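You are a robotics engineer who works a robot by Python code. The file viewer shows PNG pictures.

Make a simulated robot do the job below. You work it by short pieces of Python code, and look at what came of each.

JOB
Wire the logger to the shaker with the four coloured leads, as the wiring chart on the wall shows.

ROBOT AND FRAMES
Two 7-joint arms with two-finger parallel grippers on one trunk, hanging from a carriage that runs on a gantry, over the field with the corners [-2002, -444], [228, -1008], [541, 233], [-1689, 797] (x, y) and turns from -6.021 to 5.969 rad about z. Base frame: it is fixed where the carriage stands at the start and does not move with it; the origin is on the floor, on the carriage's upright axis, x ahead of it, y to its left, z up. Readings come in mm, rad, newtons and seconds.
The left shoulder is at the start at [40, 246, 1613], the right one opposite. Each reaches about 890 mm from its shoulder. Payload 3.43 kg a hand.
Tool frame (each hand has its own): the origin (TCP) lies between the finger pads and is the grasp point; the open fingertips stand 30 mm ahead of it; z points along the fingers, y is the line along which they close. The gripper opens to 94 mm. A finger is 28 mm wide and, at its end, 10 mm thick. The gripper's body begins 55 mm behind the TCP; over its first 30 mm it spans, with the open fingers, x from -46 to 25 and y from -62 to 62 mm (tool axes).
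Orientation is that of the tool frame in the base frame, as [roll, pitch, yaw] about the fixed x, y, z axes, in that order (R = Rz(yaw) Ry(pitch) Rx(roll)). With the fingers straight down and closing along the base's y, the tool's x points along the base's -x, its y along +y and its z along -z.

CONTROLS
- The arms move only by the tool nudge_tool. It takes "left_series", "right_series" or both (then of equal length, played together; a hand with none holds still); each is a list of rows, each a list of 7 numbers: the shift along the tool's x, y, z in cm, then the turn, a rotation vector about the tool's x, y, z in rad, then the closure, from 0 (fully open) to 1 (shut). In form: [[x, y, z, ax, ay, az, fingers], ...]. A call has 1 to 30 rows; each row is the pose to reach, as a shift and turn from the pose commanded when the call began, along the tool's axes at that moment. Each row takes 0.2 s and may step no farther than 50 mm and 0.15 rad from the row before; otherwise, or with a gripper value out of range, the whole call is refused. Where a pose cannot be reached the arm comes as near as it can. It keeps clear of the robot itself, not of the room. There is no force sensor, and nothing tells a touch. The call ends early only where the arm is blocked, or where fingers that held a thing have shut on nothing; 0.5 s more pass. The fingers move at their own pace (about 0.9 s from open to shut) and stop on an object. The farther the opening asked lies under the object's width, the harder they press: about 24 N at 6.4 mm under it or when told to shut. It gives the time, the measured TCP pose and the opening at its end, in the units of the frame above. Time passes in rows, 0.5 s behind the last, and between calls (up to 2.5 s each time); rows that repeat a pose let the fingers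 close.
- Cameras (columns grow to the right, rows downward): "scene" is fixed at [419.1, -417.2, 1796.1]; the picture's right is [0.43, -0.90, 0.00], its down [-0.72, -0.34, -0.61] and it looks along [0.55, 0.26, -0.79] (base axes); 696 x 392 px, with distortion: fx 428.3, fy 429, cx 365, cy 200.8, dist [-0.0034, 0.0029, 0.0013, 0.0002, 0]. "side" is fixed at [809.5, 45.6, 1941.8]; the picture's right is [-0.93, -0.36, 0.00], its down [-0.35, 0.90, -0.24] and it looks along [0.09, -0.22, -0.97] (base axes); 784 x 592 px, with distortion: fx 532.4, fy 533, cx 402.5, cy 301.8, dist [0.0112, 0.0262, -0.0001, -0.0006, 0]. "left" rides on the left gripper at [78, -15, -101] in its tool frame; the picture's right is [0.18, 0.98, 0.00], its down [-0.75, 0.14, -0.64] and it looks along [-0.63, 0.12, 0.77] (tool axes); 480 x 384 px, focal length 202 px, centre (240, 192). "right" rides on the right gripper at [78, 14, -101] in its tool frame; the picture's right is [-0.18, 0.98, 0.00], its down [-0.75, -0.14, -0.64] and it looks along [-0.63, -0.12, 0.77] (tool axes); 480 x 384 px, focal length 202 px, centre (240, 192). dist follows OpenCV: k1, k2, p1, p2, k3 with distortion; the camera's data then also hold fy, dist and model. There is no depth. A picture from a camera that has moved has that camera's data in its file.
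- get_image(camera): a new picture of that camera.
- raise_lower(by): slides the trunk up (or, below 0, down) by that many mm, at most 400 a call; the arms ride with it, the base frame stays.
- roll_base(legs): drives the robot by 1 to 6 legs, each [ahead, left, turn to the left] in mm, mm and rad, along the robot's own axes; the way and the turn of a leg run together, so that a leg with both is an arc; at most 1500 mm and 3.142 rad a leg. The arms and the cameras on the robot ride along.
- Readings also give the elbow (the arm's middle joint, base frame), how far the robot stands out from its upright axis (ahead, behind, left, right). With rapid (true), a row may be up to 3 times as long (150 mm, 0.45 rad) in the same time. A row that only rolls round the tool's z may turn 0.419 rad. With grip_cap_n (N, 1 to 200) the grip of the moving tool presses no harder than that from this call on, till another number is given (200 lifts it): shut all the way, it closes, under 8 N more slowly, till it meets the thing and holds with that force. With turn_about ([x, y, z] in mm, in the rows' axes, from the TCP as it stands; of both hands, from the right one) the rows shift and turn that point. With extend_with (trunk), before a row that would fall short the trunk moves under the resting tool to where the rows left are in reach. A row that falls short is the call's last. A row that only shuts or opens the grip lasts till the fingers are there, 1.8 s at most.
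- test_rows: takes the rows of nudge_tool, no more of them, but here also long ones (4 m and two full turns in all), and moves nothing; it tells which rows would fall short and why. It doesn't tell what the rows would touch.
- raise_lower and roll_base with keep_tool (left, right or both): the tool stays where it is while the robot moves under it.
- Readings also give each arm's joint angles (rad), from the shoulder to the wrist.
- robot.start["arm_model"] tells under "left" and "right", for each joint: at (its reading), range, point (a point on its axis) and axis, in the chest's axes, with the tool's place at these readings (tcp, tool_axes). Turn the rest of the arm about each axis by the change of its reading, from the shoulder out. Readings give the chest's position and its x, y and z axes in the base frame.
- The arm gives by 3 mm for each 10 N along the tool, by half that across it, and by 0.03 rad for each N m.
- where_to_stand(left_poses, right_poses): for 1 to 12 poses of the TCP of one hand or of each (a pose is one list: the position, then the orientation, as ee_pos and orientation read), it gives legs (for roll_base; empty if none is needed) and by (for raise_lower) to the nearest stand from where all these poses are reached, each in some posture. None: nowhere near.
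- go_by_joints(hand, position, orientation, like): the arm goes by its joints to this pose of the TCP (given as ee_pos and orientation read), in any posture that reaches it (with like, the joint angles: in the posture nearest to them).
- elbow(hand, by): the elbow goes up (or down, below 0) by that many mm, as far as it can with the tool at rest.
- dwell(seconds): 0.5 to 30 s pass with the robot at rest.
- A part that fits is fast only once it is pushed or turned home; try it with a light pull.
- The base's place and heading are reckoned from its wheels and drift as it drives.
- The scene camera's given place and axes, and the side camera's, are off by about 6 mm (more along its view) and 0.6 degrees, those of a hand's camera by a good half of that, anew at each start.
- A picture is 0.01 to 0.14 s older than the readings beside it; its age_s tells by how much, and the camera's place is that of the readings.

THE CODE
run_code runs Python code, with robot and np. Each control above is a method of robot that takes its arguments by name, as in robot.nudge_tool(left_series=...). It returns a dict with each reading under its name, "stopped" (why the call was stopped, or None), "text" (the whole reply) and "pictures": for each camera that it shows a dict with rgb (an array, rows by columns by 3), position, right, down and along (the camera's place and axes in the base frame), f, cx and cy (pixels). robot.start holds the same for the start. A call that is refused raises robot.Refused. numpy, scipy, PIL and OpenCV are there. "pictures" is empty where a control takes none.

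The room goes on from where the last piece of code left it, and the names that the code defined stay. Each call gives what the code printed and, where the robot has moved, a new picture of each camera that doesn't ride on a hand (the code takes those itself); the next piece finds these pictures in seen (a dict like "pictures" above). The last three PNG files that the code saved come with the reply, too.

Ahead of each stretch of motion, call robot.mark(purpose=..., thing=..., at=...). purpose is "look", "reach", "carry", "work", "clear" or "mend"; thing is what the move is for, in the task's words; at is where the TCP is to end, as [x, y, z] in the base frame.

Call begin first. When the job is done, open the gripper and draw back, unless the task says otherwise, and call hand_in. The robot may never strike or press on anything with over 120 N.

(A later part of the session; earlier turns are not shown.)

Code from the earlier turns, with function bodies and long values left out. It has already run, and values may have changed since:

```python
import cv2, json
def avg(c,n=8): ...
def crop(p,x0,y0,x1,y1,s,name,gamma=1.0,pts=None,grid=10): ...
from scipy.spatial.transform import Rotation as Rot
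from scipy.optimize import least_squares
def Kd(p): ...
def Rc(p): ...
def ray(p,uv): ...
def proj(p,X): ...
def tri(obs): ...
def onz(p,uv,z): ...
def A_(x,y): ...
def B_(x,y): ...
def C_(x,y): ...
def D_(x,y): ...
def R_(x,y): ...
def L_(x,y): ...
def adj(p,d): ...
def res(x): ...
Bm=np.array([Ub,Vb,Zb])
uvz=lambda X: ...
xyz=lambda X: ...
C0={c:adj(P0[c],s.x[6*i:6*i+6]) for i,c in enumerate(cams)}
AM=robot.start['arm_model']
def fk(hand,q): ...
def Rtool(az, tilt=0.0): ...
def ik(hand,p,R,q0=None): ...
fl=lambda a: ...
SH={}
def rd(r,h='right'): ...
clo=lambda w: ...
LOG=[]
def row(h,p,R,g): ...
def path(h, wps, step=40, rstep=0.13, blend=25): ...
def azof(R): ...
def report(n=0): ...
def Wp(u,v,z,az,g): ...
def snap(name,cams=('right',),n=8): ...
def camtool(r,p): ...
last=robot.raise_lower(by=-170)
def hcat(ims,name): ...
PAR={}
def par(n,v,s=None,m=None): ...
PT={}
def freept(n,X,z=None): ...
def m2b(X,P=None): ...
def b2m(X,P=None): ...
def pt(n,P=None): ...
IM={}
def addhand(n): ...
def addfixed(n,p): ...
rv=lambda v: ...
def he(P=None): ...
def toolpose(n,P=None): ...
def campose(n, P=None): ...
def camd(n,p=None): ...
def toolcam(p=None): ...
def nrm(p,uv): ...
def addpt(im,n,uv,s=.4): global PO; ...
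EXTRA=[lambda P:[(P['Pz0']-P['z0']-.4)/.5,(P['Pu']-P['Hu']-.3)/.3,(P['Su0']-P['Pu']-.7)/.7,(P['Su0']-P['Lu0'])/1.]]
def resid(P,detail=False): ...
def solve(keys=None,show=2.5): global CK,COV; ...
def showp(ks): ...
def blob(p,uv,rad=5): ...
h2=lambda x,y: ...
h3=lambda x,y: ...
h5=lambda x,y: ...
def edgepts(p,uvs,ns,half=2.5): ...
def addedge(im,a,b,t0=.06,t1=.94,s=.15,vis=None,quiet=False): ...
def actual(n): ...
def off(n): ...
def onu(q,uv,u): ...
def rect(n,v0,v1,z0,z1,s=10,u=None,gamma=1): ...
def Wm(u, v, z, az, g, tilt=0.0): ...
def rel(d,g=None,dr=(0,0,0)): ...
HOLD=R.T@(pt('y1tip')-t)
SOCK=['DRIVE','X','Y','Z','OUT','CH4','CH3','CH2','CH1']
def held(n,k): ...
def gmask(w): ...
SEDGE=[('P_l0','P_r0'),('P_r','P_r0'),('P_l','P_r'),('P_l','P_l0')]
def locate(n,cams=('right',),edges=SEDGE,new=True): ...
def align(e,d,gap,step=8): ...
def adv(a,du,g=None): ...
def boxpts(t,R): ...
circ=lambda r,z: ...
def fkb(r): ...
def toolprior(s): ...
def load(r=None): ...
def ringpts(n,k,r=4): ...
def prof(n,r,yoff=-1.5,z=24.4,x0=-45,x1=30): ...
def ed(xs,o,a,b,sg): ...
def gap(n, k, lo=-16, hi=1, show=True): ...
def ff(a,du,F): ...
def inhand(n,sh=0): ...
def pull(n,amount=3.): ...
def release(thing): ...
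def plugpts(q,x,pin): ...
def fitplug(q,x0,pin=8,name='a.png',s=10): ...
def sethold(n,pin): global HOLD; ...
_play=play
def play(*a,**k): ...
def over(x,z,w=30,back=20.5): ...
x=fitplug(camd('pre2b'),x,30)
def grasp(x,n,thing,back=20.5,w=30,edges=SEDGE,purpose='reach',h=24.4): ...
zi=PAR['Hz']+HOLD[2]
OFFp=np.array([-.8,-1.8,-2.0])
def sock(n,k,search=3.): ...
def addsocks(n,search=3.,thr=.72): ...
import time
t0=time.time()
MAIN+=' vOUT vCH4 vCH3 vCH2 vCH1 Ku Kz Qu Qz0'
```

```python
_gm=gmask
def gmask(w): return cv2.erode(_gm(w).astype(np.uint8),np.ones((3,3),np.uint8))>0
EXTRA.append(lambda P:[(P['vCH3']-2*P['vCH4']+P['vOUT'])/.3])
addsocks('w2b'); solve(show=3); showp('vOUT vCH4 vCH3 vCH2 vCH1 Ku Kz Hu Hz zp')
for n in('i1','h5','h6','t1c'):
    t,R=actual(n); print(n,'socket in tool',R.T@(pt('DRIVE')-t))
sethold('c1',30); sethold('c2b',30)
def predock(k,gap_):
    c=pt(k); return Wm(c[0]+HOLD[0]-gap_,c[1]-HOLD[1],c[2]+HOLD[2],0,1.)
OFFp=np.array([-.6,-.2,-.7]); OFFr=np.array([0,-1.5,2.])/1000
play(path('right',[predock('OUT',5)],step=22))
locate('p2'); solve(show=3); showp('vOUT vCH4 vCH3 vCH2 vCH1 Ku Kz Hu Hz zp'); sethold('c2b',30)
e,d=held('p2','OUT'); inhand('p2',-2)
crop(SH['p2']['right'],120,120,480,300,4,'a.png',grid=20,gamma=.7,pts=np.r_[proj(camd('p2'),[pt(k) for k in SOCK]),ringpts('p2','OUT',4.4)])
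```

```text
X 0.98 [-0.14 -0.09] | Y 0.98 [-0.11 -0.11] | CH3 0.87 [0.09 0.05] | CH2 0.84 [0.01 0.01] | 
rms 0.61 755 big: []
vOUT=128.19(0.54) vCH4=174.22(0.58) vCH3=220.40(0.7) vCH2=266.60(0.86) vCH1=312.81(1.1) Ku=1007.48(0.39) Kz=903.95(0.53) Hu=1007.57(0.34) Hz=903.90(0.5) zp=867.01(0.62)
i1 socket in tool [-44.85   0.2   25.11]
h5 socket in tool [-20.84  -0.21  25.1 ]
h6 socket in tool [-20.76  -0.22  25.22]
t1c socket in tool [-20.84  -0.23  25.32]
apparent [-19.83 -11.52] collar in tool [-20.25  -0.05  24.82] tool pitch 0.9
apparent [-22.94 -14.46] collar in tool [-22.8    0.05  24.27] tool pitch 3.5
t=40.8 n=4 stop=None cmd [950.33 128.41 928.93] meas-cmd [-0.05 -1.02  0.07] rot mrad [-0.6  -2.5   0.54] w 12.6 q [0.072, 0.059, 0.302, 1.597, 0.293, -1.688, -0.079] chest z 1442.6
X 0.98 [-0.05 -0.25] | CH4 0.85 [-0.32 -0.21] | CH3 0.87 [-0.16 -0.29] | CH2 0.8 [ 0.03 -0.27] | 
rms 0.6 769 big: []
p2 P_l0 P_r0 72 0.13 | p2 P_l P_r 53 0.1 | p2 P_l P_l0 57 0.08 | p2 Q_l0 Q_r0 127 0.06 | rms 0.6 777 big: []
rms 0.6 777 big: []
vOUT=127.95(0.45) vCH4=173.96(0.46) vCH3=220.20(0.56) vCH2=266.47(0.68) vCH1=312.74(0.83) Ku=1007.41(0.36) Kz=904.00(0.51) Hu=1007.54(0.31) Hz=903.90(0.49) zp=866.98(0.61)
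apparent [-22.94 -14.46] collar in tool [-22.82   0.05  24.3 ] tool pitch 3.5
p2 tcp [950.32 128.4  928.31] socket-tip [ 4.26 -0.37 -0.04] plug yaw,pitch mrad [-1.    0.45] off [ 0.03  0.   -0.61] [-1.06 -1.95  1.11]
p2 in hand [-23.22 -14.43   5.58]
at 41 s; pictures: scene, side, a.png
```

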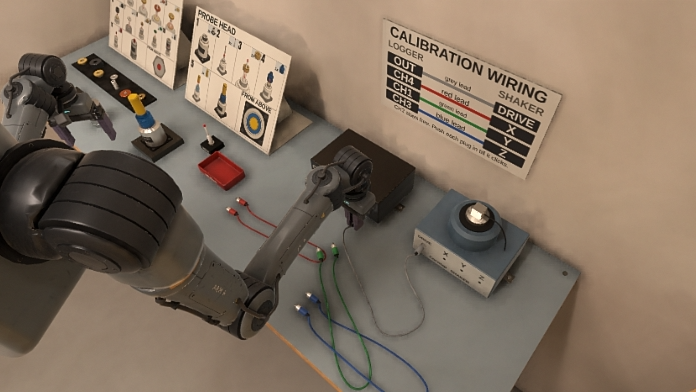

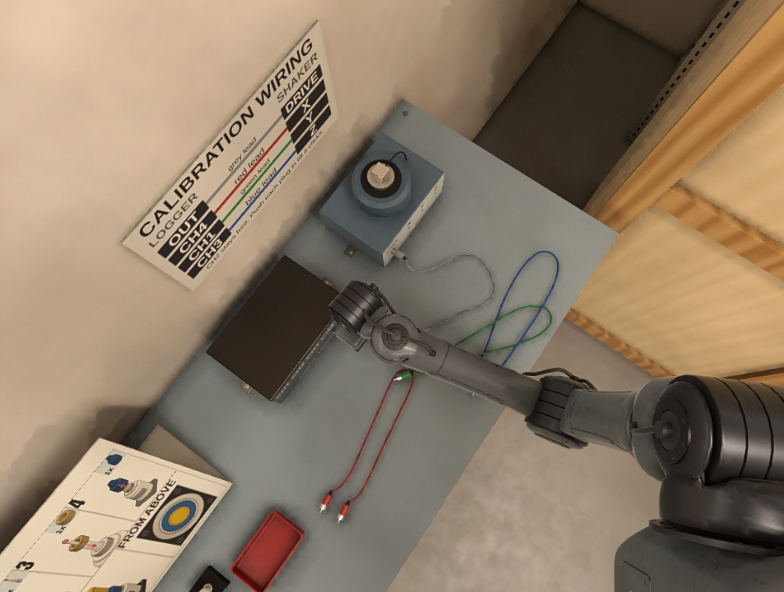

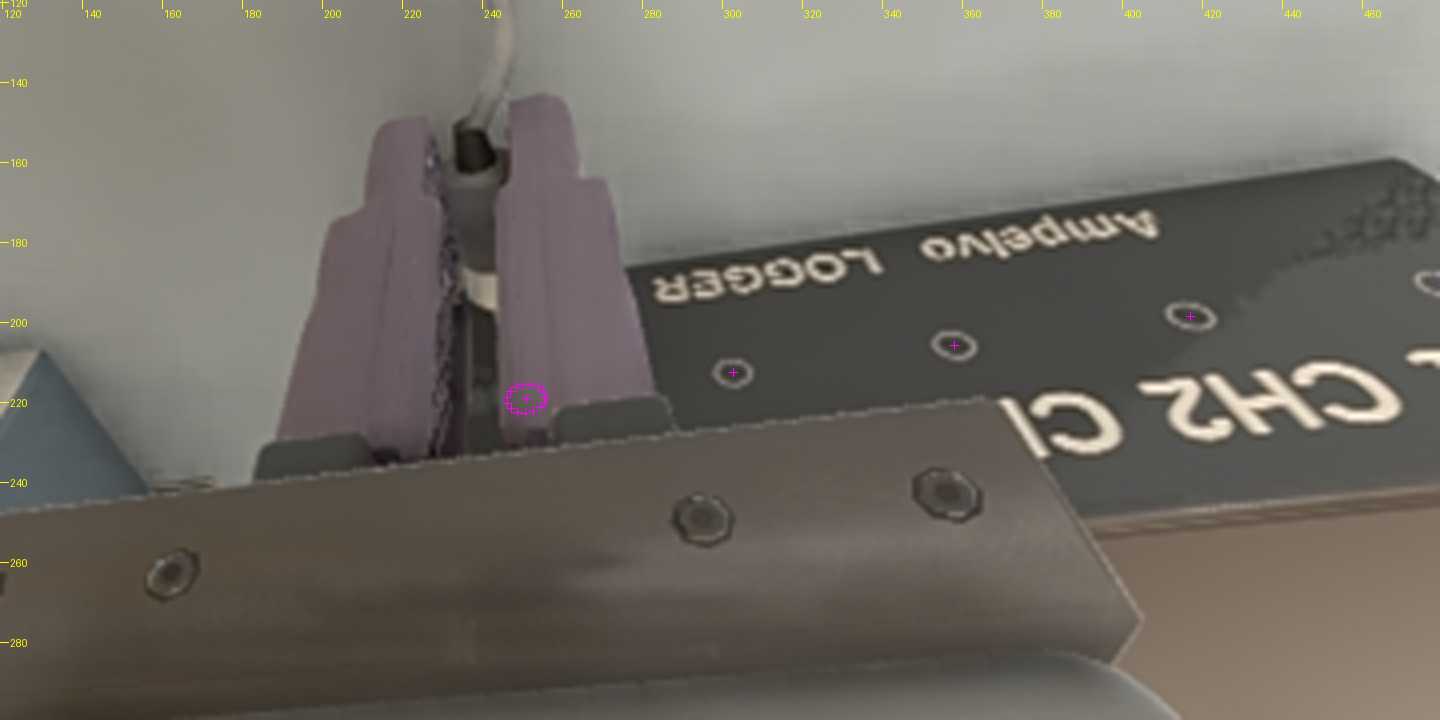

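```python
def pushpose(a,du,L,k=(5,3.8,18)):
    return (a[0]+xyz([du+k[0]*L,0,k[1]*L]),rv(xyz([0,-k[2]*L/1000,0]))@a[1],a[2])
def tilt(): return uvz(last['chest axes'][2])[0]*1000
robot.mark(purpose='work',thing='push grey plug home in logger OUT',at=fl(m2b([985.2,PAR['vOUT'],928.3])))
a=align(e,d,0)   # pose with the tip at the mouth
play([pushpose(a,-2,0),pushpose(a,2,0),pushpose(a,7,0)]); load()
locate('i2'); e,d=held('i2','OUT'); inhand('i2',-2); STp,STr=off('i2')
if tilt()<.5 and e[0]<-5.5:
    play([pushpose(a,*v) for v in[(11,0),(16,0),(18,.5),(19.5,1),(23,1),(27,1),(30.5,1.1),(30.6,1.5),(30.6,1.7)]]); load()
    locate('h2a'); e,d=held('h2a','OUT'); inhand('h2a',-2); gap('h2a','OUT')
    hcat([crop(SH[n]['right'],210,135,270,235,10,None,gamma=.6,pts=ringpts(n,'OUT',r)) for n,r in(('i2',4.4),('h2a',7))],'c.png')
```

```text
t=41.8 n=3 stop=None cmd [961.6  127.99 928.91] meas-cmd [ 0.07 -0.81  0.39] rot mrad [-1.59  3.05  4.54] w 12.6 q [0.108, 0.07, 0.314, 1.555, 0.284, -1.688, -0.086] chest z 1442.5
chest shift [-0.92  0.8  -0.7 ] tilt mrad [ 0.05 -0.19]
X 0.98 [0.33 0.74] | CH4 0.82 [-0.32  0.28] | CH3 0.85 [-0.41  0.27] | CH2 0.82 [-0.4  0.2] | 
rms 0.6 791 big: []
i2 P_l0 P_r0 71 0.14 | i2 P_l P_r 46 0.1 | i2 P_l P_l0 59 0.07 | i2 Q_l0 Q_r0 133 0.06 | rms 0.59 799 big: []
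i2 tcp [961.82 127.2  928.6 ] socket-tip [-7.11  0.69 -0.04] plug yaw,pitch mrad [ 1.24 -5.03] off [ 0.26 -0.78 -0.31] [-0.06  3.08  2.35]
i2 in hand [-23.04 -14.43   5.57]
t=43.6 n=9 stop=None cmd [993.7  127.99 935.37] meas-cmd [-10.27  -0.37  -5.87] rot mrad [ 2.57 29.65  1.57] w 12.6 q [0.18, 0.089, 0.326, 1.47, 0.274, -1.67, -0.093] chest z 1443.7
chest shift [-1.21  0.72  0.5 ] tilt mrad [ 2.4  -0.11]
CH4 0.85 [0.04 0.07] | CH3 0.85 [0.08 0.01] | CH2 0.79 [0.21 0.03] | 
rms 0.59 811 big: []
h2a P_l0 P_r0 58 0.12 | h2a P_l P_r 28 0.09 | h2a P_l P_l0 63 0.05 | h2a Q_l0 Q_r0 137 0.08 | rms 0.59 819 big: []
h2a tcp [984.81 127.63 929.51] socket-tip [-30.19   0.26  -1.16] plug yaw,pitch mrad [ 0.1 -1.1] off [-8.85 -0.36 -5.86] [ 2.22 29.75  1.24]
code27:8: RuntimeWarning: invalid value encountered in scalar divide
  g=sg*gaussian_filter1d(o,8,order=1); m=(xs>a)&(xs<b); i=np.where(m)[0][g[m].argmax()]; w=np.clip(g[i-25:i+26]-.5*g[i],0,None); return w@xs[i-25:i+26]/w.sum()
h2a in hand [   nan -13.72   5.45]
h2a OUT edges [(-39.75, -12), (-38.05, -5), (-33.65, -6), (-29.65, 24), (-26.85, -11), (-18.35, -6), (-7.9, 11), (-4.45, -4), (0.4, 5)]
at 44 s; pictures: scene, side, c.png
```

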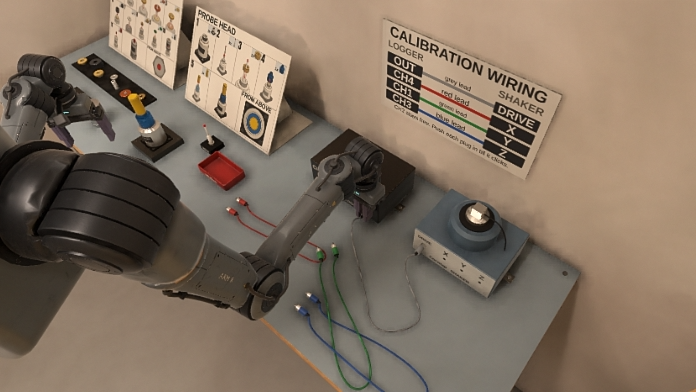

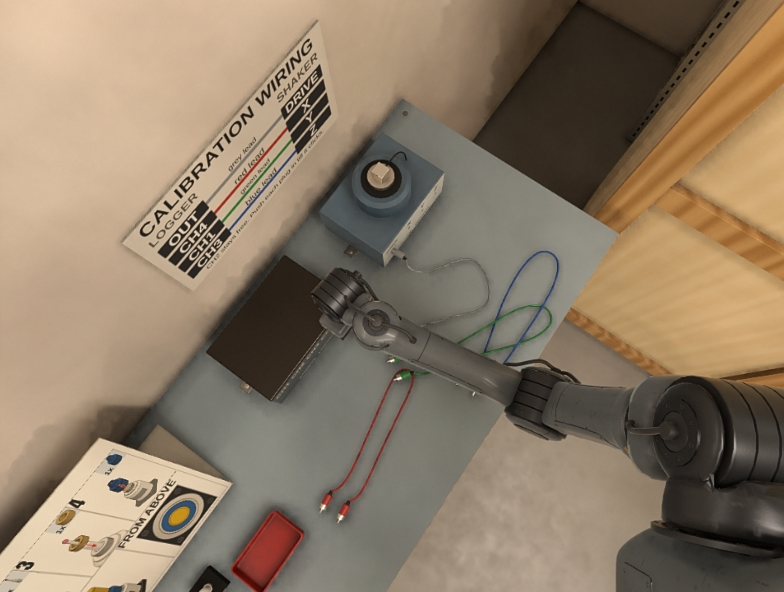

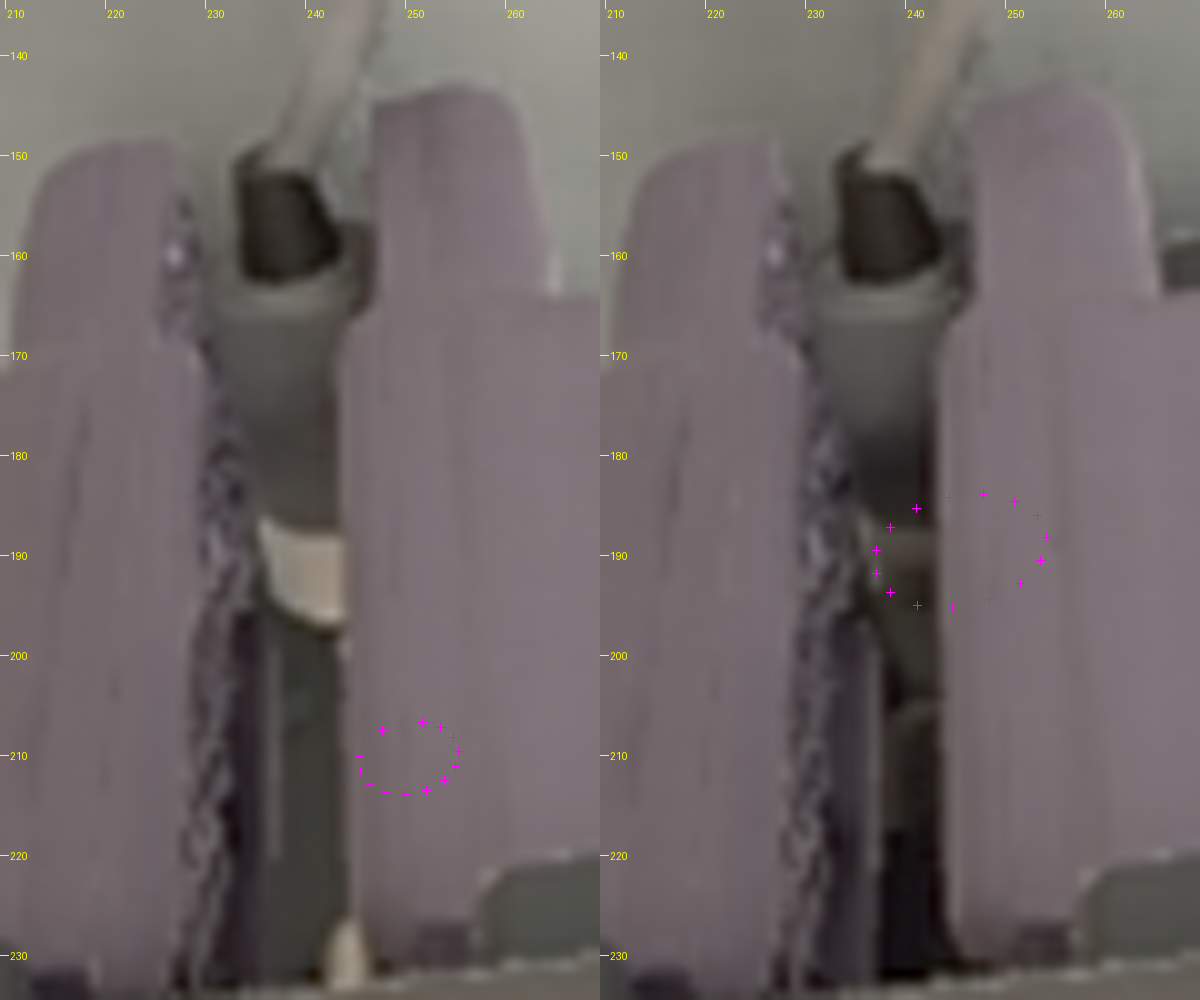

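```python
STp=np.array([0,-.4,-.45]); STr=np.array([0,0.,1.5])
robot.mark(purpose='work',thing='light pull on the grey plug in OUT',at=fl(m2b([983,PAR['vOUT'],929])))
pull('h2a'); locate('t2'); e,d=held('t2','OUT'); gap('t2','OUT')
xg1=fitplug(camd('w2b'),[882,141,57],8)
q=camd('w2b'); d_=np.array([np.cos(np.radians(xg1[2])),np.sin(np.radians(xg1[2]))]); w_=np.array([-d_[1],d_[0]])
for k,uv,dz in [('tip',(310.9,74.3),0),('tip top',(311.3,73.5),2),('pinA',(308.5,67.9),0),('pinB',(304.5,75.3),0),('rear',(267.5,46),7)]:
    X=onz(q,uv,PAR['zp']+dz)[:2]-xg1[:2]; print(k,X@d_,X@w_)
```

```text
t=44.5 n=3 stop=None cmd [981.84 127.99 928.76] meas-cmd [ 1.44 -0.2   0.84] rot mrad [ 0.59 -7.7   0.54] w 12.6 q [0.169, 0.087, 0.323, 1.478, 0.276, -1.67, -0.087] chest z 1444.2
chest shift [-0.02  0.1   1.  ] tilt mrad [-0.61 -0.05]
CH4 0.86 [-0.15  0.12] | CH3 0.85 [-0.07  0.1 ] | CH2 0.79 [0.08 0.2 ] | 
rms 0.59 831 big: []
t2 P_l0 P_r0 57 0.1 | t2 P_l P_r 29 0.1 | t2 P_l P_l0 62 0.07 | t2 Q_l0 Q_r0 137 0.08 | rms 0.59 839 big: []
t2 tcp [984.72 127.78 929.67] socket-tip [-30.12   0.24  -1.35] plug yaw,pitch mrad [-0.98 -0.6 ] off [ 2.92 -0.21  0.92] [-0.57 -7.1   0.14]
t2 OUT edges [(-39.7, -11), (-38.15, -5), (-34.75, -4), (-33.6, -6), (-29.65, 20), (-26.7, -8), (-17.55, -6), (-7.85, 12), (-4.45, -5), (0.55, 6)]
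plug collar [881.29 142.54] az 57.9 n 44 rms 0.2
tip 8.721547246223505 0.16699814732830287
tip top 7.950140535972252 0.73717051060343
pinA 4.727897442742169 2.579199107224597
pinB 5.027420370478176 -2.299836027638247
rear -28.22944537781403 1.0825423504322467
at 44 s; pictures: scene, side, a.png
```

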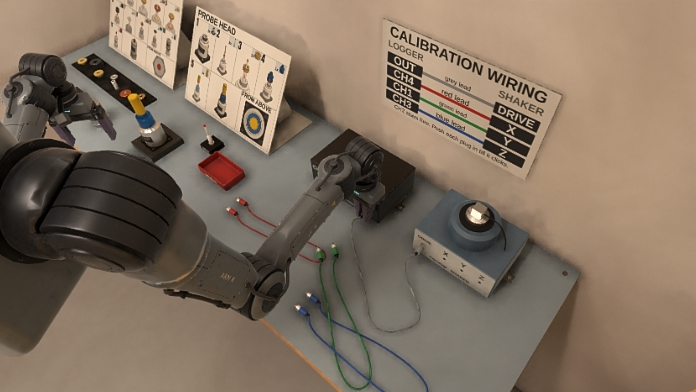

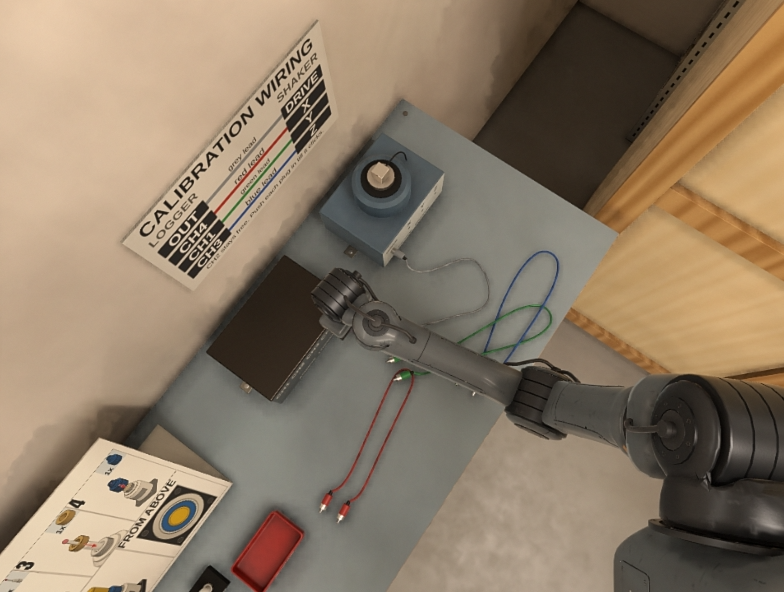

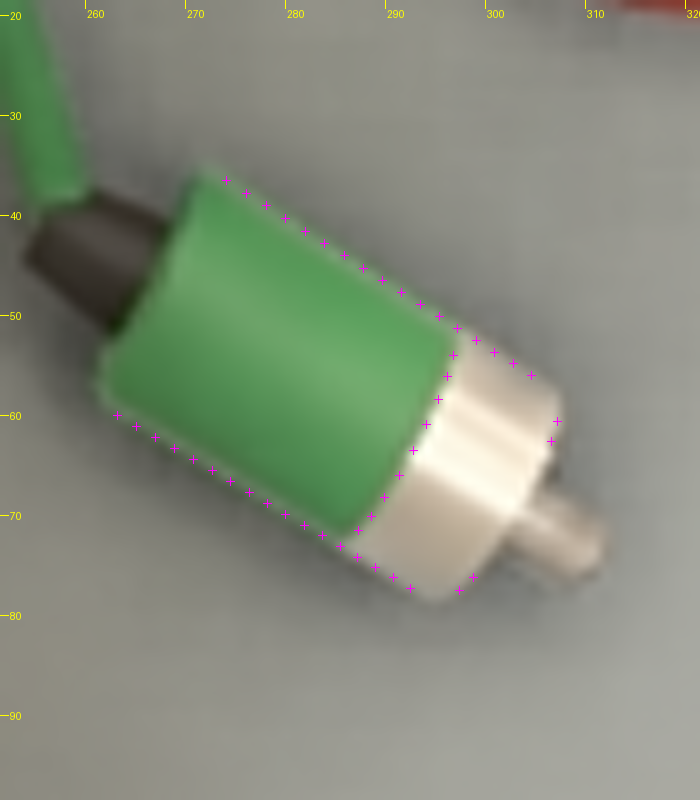

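```python
t,R=rd(robot.start)
for uv in[(105,366),(166,390)]:
    o,v=ray(C0['side'],(650+uv[0]/5-.5,130+uv[1]/5-.5)); o=R.T@(o-t); v=R.T@v; print('block edge',o+v*(-46-o[0])/v[0])
t,R=actual('high')
for uv in[(919,484),(845,418)]:
    o,v=ray(camd('side'),(410+(uv[0]-700)/5-.5,140+uv[1]/5-.5)); o=R.T@(o-t); v=R.T@v; print('block edge',o+v*(-46-o[0])/v[0])
release('grey plug in OUT'); SOCK.remove('OUT')
locate('o2'); gap('o2','OUT'); crop(SH['o2']['right'],205,130,285,230,8,'c.png',gamma=.6,pts=ringpts('o2','OUT',7))
OFFp=np.array([0,0,-.8]); OFFr=np.array([0,-1,1.])/1000
robot.mark(purpose='reach',thing='green lead, first plug',at=fl(over(xg1,891.5)[0]))
play(path('right',[rel([-3,0,32]),over(xg1,940)],step=35,rstep=.14,blend=14))
locate('pre3',('right','scene','side')); print(actual('pre3')[0],*off('pre3'))
xg1=fitplug(camd('pre3'),xg1,8,None); xg2=fitplug(camd('pre3'),[848,166,58],8,None)
crop(SH['pre3']['right'],190,100,330,200,9,'a.png',gamma=.7)
crop(SH['pre3']['right'],0,0,480,330,3,'b.png',grid=20,gamma=.7,pts=proj(camd('pre3'),[pt(k) for k in SOCK[3:]]))
```

```text
block edge [-46.    14.77 -62.03]
block edge [ -46.     47.86 -114.13]
block edge [-46.    15.28 -67.77]
block edge [-46.   -13.11 -74.48]
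t=45.2 n=1 stop=None cmd [983.34 127.99 929.36] meas-cmd [ 0.18 -1.17  1.04] rot mrad [-0.58  0.3  -0.46] w 29.3 q [0.173, 0.089, 0.325, 1.475, 0.274, -1.677, -0.089] chest z 1443.2
X 0.98 [0.7  1.13] | CH3 0.8 [-0.72  0.91] | CH2 0.8 [-0.83  0.86] | 
rms 0.58 851 big: []
o2 P_l0 P_r0 60 0.12 | o2 P_l P_r 30 0.09 | o2 P_l P_l0 62 0.06 | o2 Q_l0 Q_r0 126 0.08 | rms 0.58 859 big: []
o2 OUT edges [(-39.65, -11), (-37.55, -5), (-32.0, -5), (-29.8, 31), (-26.7, -9), (-5.05, -6), (-3.55, -5)]
TEST: right hand would fall short: row 5, 6, 7, 8, 9, 10 (row 5: the arm would meet the robot's body; short by 16.0 mm and 0.14 rad; another posture of the arm reaches the last pose; with extend_with the robot looks for a place from which the rows are in reach)
Traceback (most recent call last):
  File "code47", line 12, in <module>
    play(path('right',[rel([-3,0,32]),over(xg1,940)],step=35,rstep=.14,blend=14))
    ~~~~^^^^^^^^^^^^^^^^^^^^^^^^^^^^^^^^^^^^^^^^^^^^^^^^^^^^^^^^^^^^^^^^^^^^^^^^^
  File "code40", line 4, in play
    r=_play(*a,**k)
  File "code7", line 41, in play
    if OKTXT not in t: print('TEST:',t); raise RuntimeError('not reachable')
                                         ^^^^^^^^^^^^^^^^^^^^^^^^^^^^^^^^^^^
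RuntimeError: not reachable
at 45 s; pictures: scene, side, c.png
```

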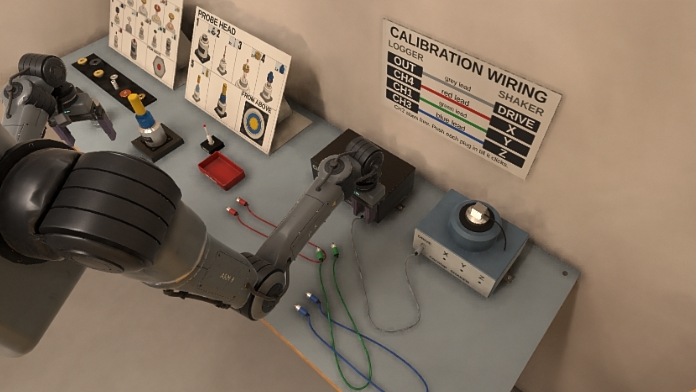

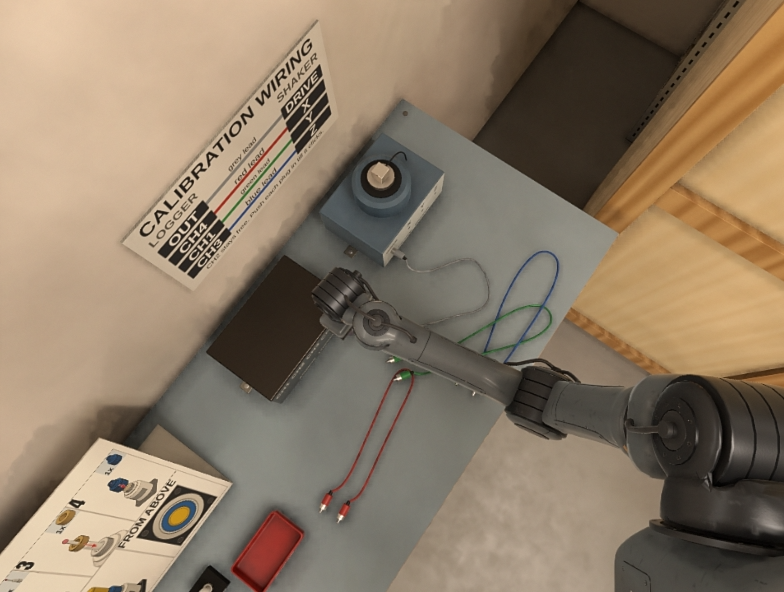

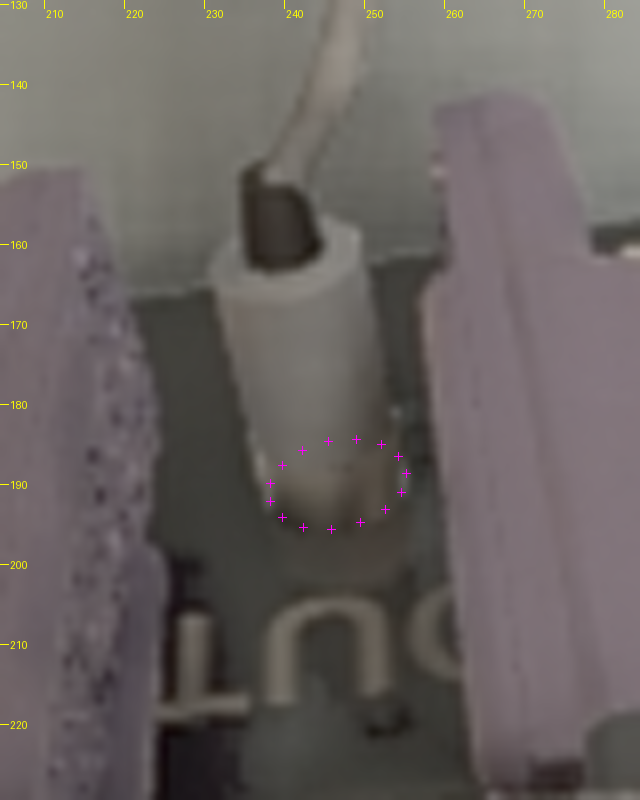

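```python
A=np.array(last['chest axes']).T; U_,_,V_=np.linalg.svd(A); A=U_@V_; cp=np.array(last['chest position'])
print('elbow in chest',A.T@(np.array(last['right_elbow'])-cp))
for pc,Rq,r in LOG[:3]+LOG[-12:-5]: print(r['clock'],A.T@(np.array(r['right_elbow'])-r['chest position']),r['right_joint angles'][1])
def family(u,v,z,az,A=A,cp=cp,q2s=(-.1,0,.1,.2,.3,.45)):
    m=AM['right']; rg=np.array(m['range']); p=A.T@(xyz([u,v,z])-cp); R=A.T@Rtool(np.radians(az)); q0=np.array(last['right_joint angles'])
    for q2 in q2s:
        def f(q):
            pp,RR,_=fk('right',q); return np.r_[pp-p,300*Rot.from_matrix(RR@R.T).as_rotvec(),100*(q[1]-q2)]
        s=least_squares(f,q0,bounds=(rg[:,0]+.01,rg[:,1]-.01))
        print('   ',s.x,round(np.linalg.norm(s.fun),1),fk('right',s.x)[2][3])
for k,v in dict(now=(983,128,929,0),g1=(870,125,892,58),g2=(837,148,892,58),b1=(748,78,892,93),b2=(709,76,892,93),b2up=(709,76,935,93),r=(790,420,892,97),CH1=(950,313,929,0)).items(): print(k); family(*v)
```

```text
elbow in chest [ 127.77 -286.26 -329.91]
5.7 [  99.02 -253.63 -335.21] -0.061
8.4 [ 101.62 -253.21 -335.01] -0.061
9.8 [  62.99 -275.52 -338.01] 0.0
27.1 [ 117.27 -320.5  -320.21] 0.159
30.5 [  58.88 -228.43 -337.71] -0.136
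32.5 [  38.74 -236.35 -338.71] -0.11
33.7 [  42.13 -233.86 -337.61] -0.115
34.9 [  43.85 -226.14 -339.21] -0.138
36.6 [  31.69 -232.95 -338.7 ] -0.122
39.6 [  74.41 -272.87 -337.61] 0.037
now
    [ 0.2   0.04  0.54  1.47 -0.55 -1.68  0.52] 14.8 [ 132.47 -276.27 -326.04]
    [ 0.2   0.05  0.52  1.47 -0.51 -1.67  0.5 ] 5.3 [ 131.98 -278.95 -325.93]
    [ 0.18  0.1   0.27  1.46  0.51 -1.67 -0.27] 0.0 [ 129.05 -288.23 -325.67]
    [ 0.33  0.17  0.07  1.24  1.46 -1.71 -1.06] 3.8 [ 177.51 -305.7  -305.47]
    [ 0.32  0.2   0.02  1.25  1.46 -1.76 -1.02] 11.8 [ 173.33 -315.45 -305.27]
    [ 0.3   0.25 -0.04  1.27  1.46 -1.82 -0.98] 24.2 [ 168.3  -328.31 -304.23]
g1
    [-0.09 -0.08  0.54  1.71 -0.7  -1.61 -0.34] 2.0 [  37.47 -234.6  -340.03]
    [-0.12 -0.    0.19  1.71  0.71 -1.61 -1.4 ] 0.0 [  31.32 -252.29 -340.07]
    [-0.    0.09  0.04  1.58  1.46 -1.66 -1.99] 2.1 [  69.98 -276.51 -337.55]
    [-0.01  0.13 -0.01  1.59  1.46 -1.7  -1.94] 9.2 [  67.25 -290.74 -336.2 ]
    [-0.02  0.17 -0.06  1.59  1.46 -1.74 -1.89] 16.6 [  65.47 -303.25 -334.45]
    [-0.02  0.23 -0.12  1.61  1.46 -1.79 -1.83] 28.2 [  63.95 -319.71 -331.33]
g2
    [-0.18 -0.1   0.42  1.8  -0.59 -1.6  -0.34] 0.0 [   6.15 -225.23 -337.9 ]
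    [-0.2  -0.    0.09  1.79  0.71 -1.6  -1.3 ] 0.0 [   4.22 -249.21 -338.33]
    [-0.08  0.09 -0.07  1.67  1.46 -1.66 -1.87] 0.9 [  43.31 -275.82 -338.93]
    [-0.08  0.14 -0.12  1.68  1.46 -1.7  -1.81] 7.8 [  42.42 -291.15 -337.24]
    [-0.08  0.19 -0.17  1.68  1.46 -1.74 -1.77] 15.1 [  42.32 -304.58 -335.18]
    [-0.08  0.25 -0.23  1.7   1.46 -1.79 -1.7 ] 26.4 [  43.09 -322.12 -331.64]
b1
    [-0.38 -0.1   0.17  1.95  1.29 -1.54 -2.59] 0.0 [ -55.64 -217.69 -325.27]
    [-0.36 -0.02  0.1   1.93  1.46 -1.59 -2.66] 3.7 [ -51.77 -242.45 -327.6 ]
    [-0.38  0.04  0.04  1.93  1.46 -1.63 -2.59] 9.4 [ -55.89 -262.58 -326.03]
    [-0.39  0.1  -0.01  1.94  1.46 -1.66 -2.52] 15.5 [ -58.13 -280.86 -323.93]
    [-0.39  0.16 -0.06  1.95  1.46 -1.69 -2.45] 21.9 [ -58.99 -297.59 -321.43]
    [-0.39  0.23 -0.12  1.96  1.46 -1.73 -2.37] 31.9 [ -58.38 -320.3  -317.16]
b2
    [-0.44 -0.12  0.13  2.01  1.46 -1.51 -2.73] 5.5 [ -76.99 -208.42 -317.25]
    [-0.46 -0.05  0.06  2.01  1.46 -1.55 -2.64] 10.1 [ -83.92 -231.73 -316.53]
    [-0.48  0.02  0.    2.02  1.46 -1.59 -2.56] 15.1 [ -88.15 -253.34 -315.1 ]
    [-0.49  0.08 -0.05  2.02  1.46 -1.62 -2.48] 20.6 [ -90.3  -273.42 -313.11]
    [-0.49  0.15 -0.1   2.03  1.46 -1.64 -2.41] 26.3 [ -90.84 -292.13 -310.7 ]
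    [-0.49  0.23 -0.17  2.04  1.46 -1.68 -2.31] 35.4 [ -89.28 -317.91 -306.44]
b2up
    [-0.62 -0.1   0.16  2.21  0.73 -1.59 -2.02] 0.0 [-132.32 -217.28 -291.94]
    [-0.61 -0.    0.06  2.2   1.02 -1.61 -2.17] 0.0 [-127.09 -248.17 -296.37]
    [-0.58  0.1  -0.02  2.18  1.26 -1.64 -2.29] 0.0 [-118.57 -279.3  -299.2 ]
    [-0.55  0.2  -0.11  2.16  1.46 -1.68 -2.37] 0.2 [-108.42 -309.98 -299.44]
    [-0.55  0.26 -0.15  2.16  1.46 -1.71 -2.3 ] 6.4 [-105.84 -328.74 -296.1 ]
    [-0.54  0.34 -0.21  2.17  1.46 -1.74 -2.2 ] 16.1 [-100.13 -354.14 -290.64]
r
    [ 0.15 -0.1  -0.54  1.38  0.84 -1.56 -1.47] 0.0 [ 117.72 -196.57 -327.5 ]
    [ 0.11 -0.04 -0.38  1.46 -0.21 -1.58 -0.59] 4.3 [ 105.42 -220.89 -332.92]
    [ 0.11 -0.03 -0.38  1.46 -0.26 -1.57 -0.54] 13.8 [ 105.72 -223.77 -333.07]
    [ 0.57  0.2  -0.85  1.21 -1.43 -1.02  0.94] 0.0 [ 238.68 -290.62 -272.6 ]
    [ 0.92  0.3  -1.5   1.28 -1.24 -0.55  1.26] 0.2 [ 306.85 -316.01 -199.19]
    [ 0.92  0.32 -1.5   1.31 -1.23 -0.55  1.26] 14.0 [ 305.17 -323.31 -198.74]
CH1
    [ 0.28 -0.01  0.11  1.36 -0.48 -1.65  0.89] 9.2 [ 164.55 -245.74 -316.62]
    [ 0.26  0.   -0.02  1.38  0.06 -1.64  0.48] 0.0 [ 158.08 -245.76 -319.09]
    [ 0.28  0.01 -0.11  1.36  0.47 -1.65  0.15] 9.3 [ 164.35 -246.03 -316.7 ]
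    [ 0.29  0.02 -0.13  1.36  0.53 -1.65  0.12] 19.0 [ 165.5  -247.81 -316.24]
    [ 0.29  0.03 -0.16  1.35  0.6  -1.66  0.07] 28.6 [ 167.1  -249.81 -315.58]
    [ 0.31  0.04 -0.21  1.34  0.75 -1.68 -0.04] 43.0 [ 171.46 -253.7  -313.72]
at 45 s; pictures: none, as the robot has not moved
```

```python
def T_(wps,**k): _play(path('right',wps,**{**dict(step=35,rstep=.14,blend=14),**k}),test='only')
g_=clo(30)
print('lift 22, end 925'); T_([rel([-3,0,22]),over(xg1,925)])
print('lift 32, end 920'); T_([rel([-3,0,32]),over(xg1,920)])
print('no yaw'); T_([rel([-3,0,32]),Wm(870,125,940,0,g_)])
print('yaw only'); T_([rel([-3,0,32]),Wm(975,125,960,58,g_)])
print('yaw first'); T_([rel([-3,0,28]),Wm(955,125,955,40,g_),over(xg1,935)])
print('up only'); T_([rel([0,0,100])],step=10)
print('back only'); T_([rel([-150,0,0])],step=10)
```

```text
lift 22, end 925
every row is in reach
lift 32, end 920
every row is in reach
no yaw
every row is in reach
yaw only
right hand would fall short: row 5, 6, 7, 8, 9, 10 (row 5: the arm would meet the robot's body; short by 2.0 mm and 0.14 rad; another posture of the arm reaches the last pose; with extend_with the robot looks for a place from which the rows are in reach)
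yaw first
right hand would fall short: row 5, 6, 7, 8, 9, 10 (row 5: the arm would meet the robot's body; short by 5.0 mm and 0.105 rad; another posture of the arm reaches the last pose; with extend_with the robot looks for a place from which the rows are in reach)
up only
right hand would fall short: row 10, 11, 12 (row 10: the arm would meet the robot's body; short by 9.0 mm and 0.0 rad; another posture of the arm reaches the last pose; with extend_with the robot looks for a place from which the rows are in reach)
back only
every row is in reach
at 45 s; pictures: scene, side
```

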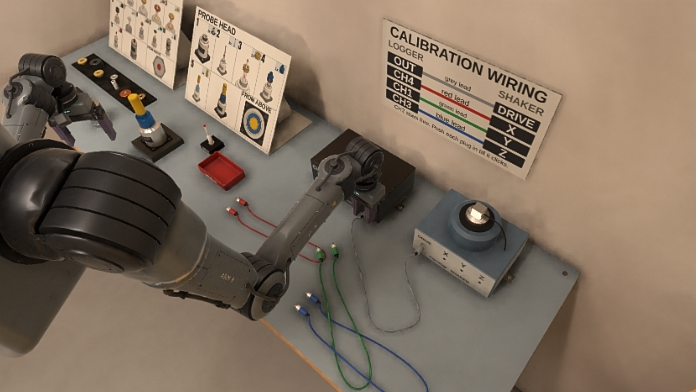

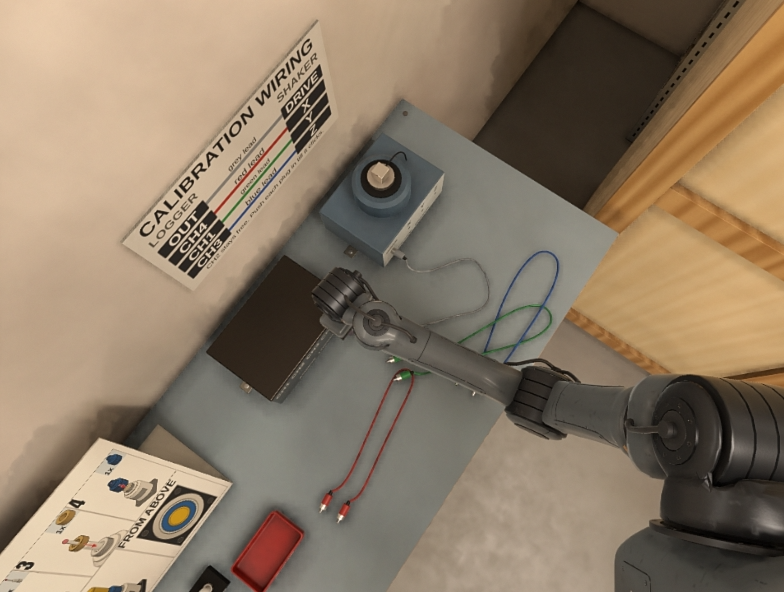

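```python
TILT=4.
def over(x,z,w=30,back=20.5):
    d=np.array([np.cos(np.radians(x[2])),np.sin(np.radians(x[2]))]); G=x[:2]-(back+24.5*np.sin(np.radians(TILT)))*d; return Wm(G[0],G[1],z,x[2],clo(w),TILT)
def sethold(n,pin):
    global HOLD,HD
    t,R=actual(n); xs,o=prof(n,7); f=np.array([ed(xs,o,-25,-17,1),ed(xs,o,-16,-8,-1)]); xa=(f[0]+2*(f[1]-8.4))/3 if abs(f[1]-f[0]-8.4)<.7 else f[1]-8.4
    c=onz(camd(n),proj(toolcam(),[xa,0,17.4])[0],PAR['zp']+7)-[0,0,7]; h=R.T@(c-t)
    d=-R[:,0].copy(); d[2]=0; HD=R.T@(d/np.linalg.norm(d)); HD[1]=0
    HOLD=h+pin*HD; HOLD[1]=0; print('apparent',f,'collar in tool',h,'axis',HD*1000)
def held(n,k):
    global LEV
    t,R=actual(n); LEV=R@HOLD; d=R@HD; e=pt(k)-t-LEV
    print(n,'tcp',t,'socket-tip',e,'plug yaw,pitch mrad',d[1:]*1000,'off',*off(n)); return e,d
def align(e,d,gap):
    dr=np.array([0,d[2],-d[1]*.5]); return rel(e-[gap,0,0]-np.cross(dr,LEV),dr=dr)
def predock(k,gap_):
    tl=np.degrees(np.arcsin(HD[2])); c=pt(k)-[gap_,0,0]-Bm@Rtool(0,np.radians(tl))@HOLD; return Wm(*c,0,1.,tl)
play(path('right',[rel([-3,0,22]),over(xg1,925,28)],step=35,rstep=.14,blend=11))
locate('pre3',('right','scene','side')); print(actual('pre3')[0],*off('pre3'))
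xg1=fitplug(camd('pre3'),xg1,8,None); xg2=fitplug(camd('pre3'),[848,166,58],8,None)
crop(SH['pre3']['right'],190,100,330,200,9,'a.png',gamma=.7)
crop(SH['pre3']['right'],0,0,480,330,3,'b.png',grid=20,gamma=.7,pts=proj(camd('pre3'),[pt(k) for k in SOCK[3:]]))
```

```text
t=47.7 n=10 stop=None cmd [869.53 123.76 925.8 ] meas-cmd [-0.21 -0.13 -0.8 ] rot mrad [ 1.   -3.51 -1.16] w 29.3 q [-0.127, -0.152, 0.496, 1.868, -0.168, -1.646, -0.838] chest z 1443.2

rms 0.58 865 big: []
pre3 Q_l0 Q_r0 16 0.06 | rms 0.58 867 big: []
[869.45 123.69 925.07] [-0.05 -0.03 -0.73] [ 0.2  -1.28 -0.35]
plug collar [881.49 142.86] az 55.5 n 45 rms 0.44
plug collar [848.7  164.31] az 57.7 n 47 rms 0.34
at 48 s; pictures: scene, side, a.png, b.png
```

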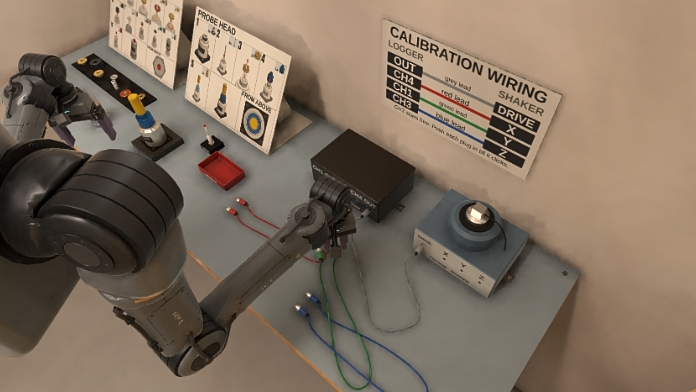

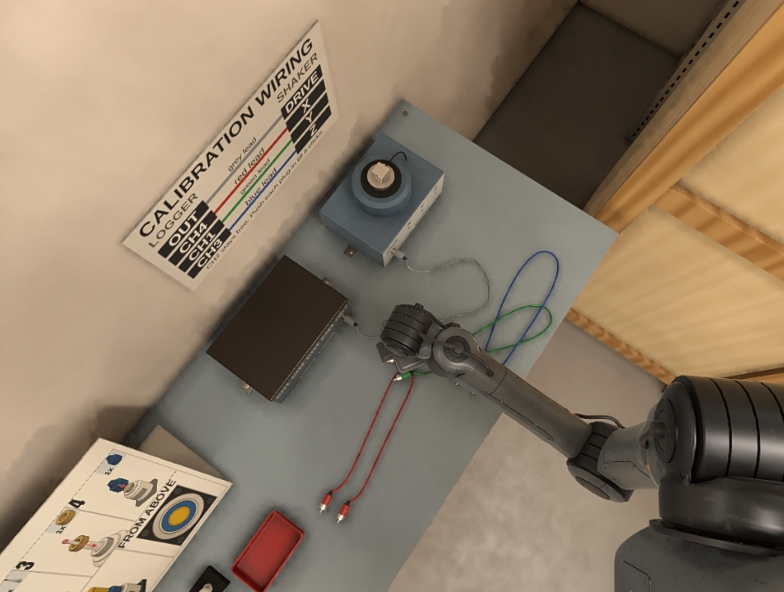

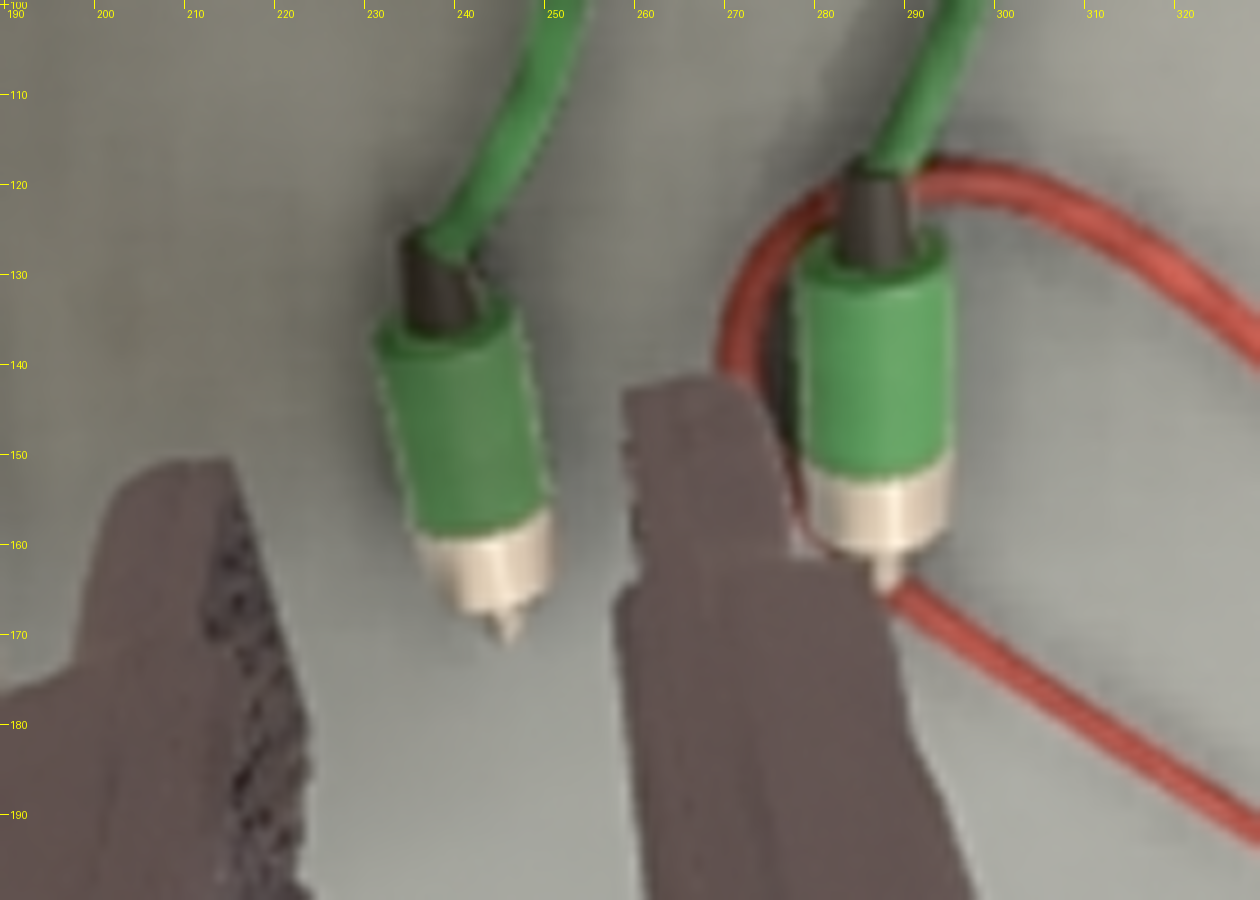

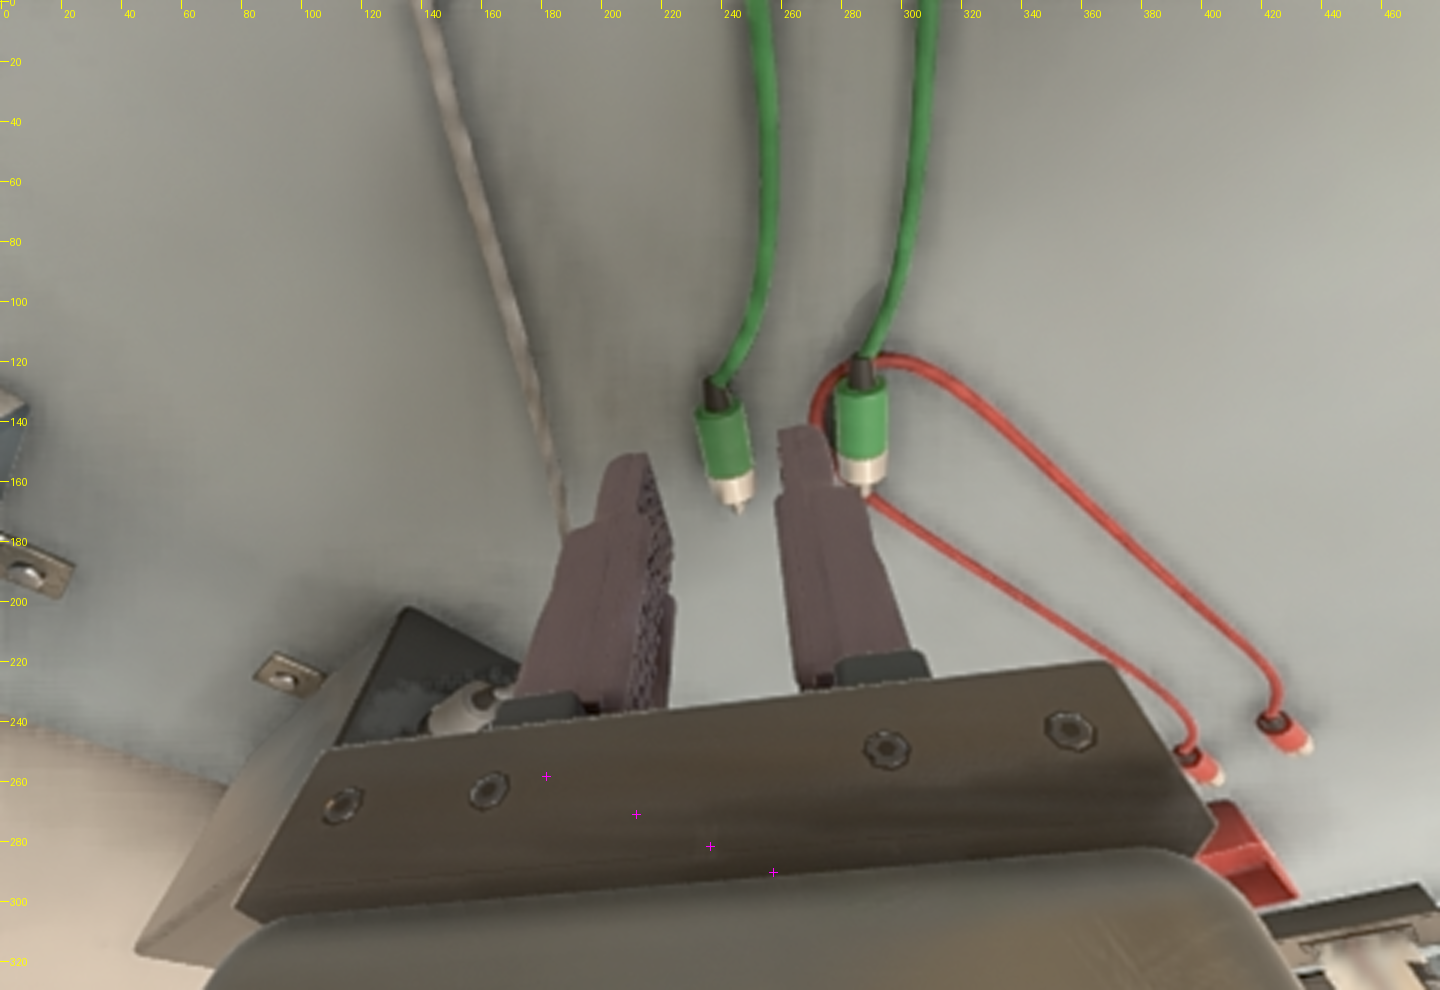

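```python
xg1[2]=57.2
OFFp=np.array([-.4,-.4,-1.1]); OFFr=np.array([0,-1.5,0])/1000
def grasp(x,n,thing,back=20.5,w=30,edges=SEDGE,purpose='reach',h=24.4):
    z=PAR['zp']+h; a=over(x,z,w,back); b=over(x,z+16,w,back)
    robot.mark(purpose=purpose,thing=thing,at=fl(a[0]+xyz(OFFp)))
    play([(p,R,clo(w)) for p,R,g in path('right',[b,a],step=20,blend=10)]+[(a[0],a[1],1.)])
    locate(n,edges=edges); print(actual(n)[0],*off(n))
grasp(xg1,'c3','green lead, first plug',w=24,h=25.2); sethold('c3',9.3); inhand('c3')
print(fitplug(camd('c3'),xg2,8,None),xg2)
crop(SH['c3']['right'],0,0,480,330,3,'b.png',grid=20,gamma=.7)
```

```text
t=49.5 n=5 stop=None cmd [869.9  124.63 893.28] meas-cmd [ 1.08 -0.99  0.92] rot mrad [ 1.32 -1.64  2.32] w 13.3 q [-0.133, -0.134, 0.483, 1.777, -0.162, -1.559, -0.819] chest z 1443.2

rms 0.58 873 big: []
c3 Q_l0 Q_r0 22 0.07 | rms 0.58 875 big: []
[870.54 124.25 893.62] [ 0.68 -0.34  0.34] [-0.65 -0.45  2.85]
apparent [-16.84  -8.8 ] collar in tool [-19.64  -0.47  28.06] axis [-997.64    0.     68.65]
c3 in hand [-16.84  -8.8    9.62]
plug collar [848.92 163.43] az 58.5 n 46 rms 0.43
[848.92 163.43  58.48] [848.7  164.31  57.69]
at 50 s; pictures: scene, side, b.png
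```

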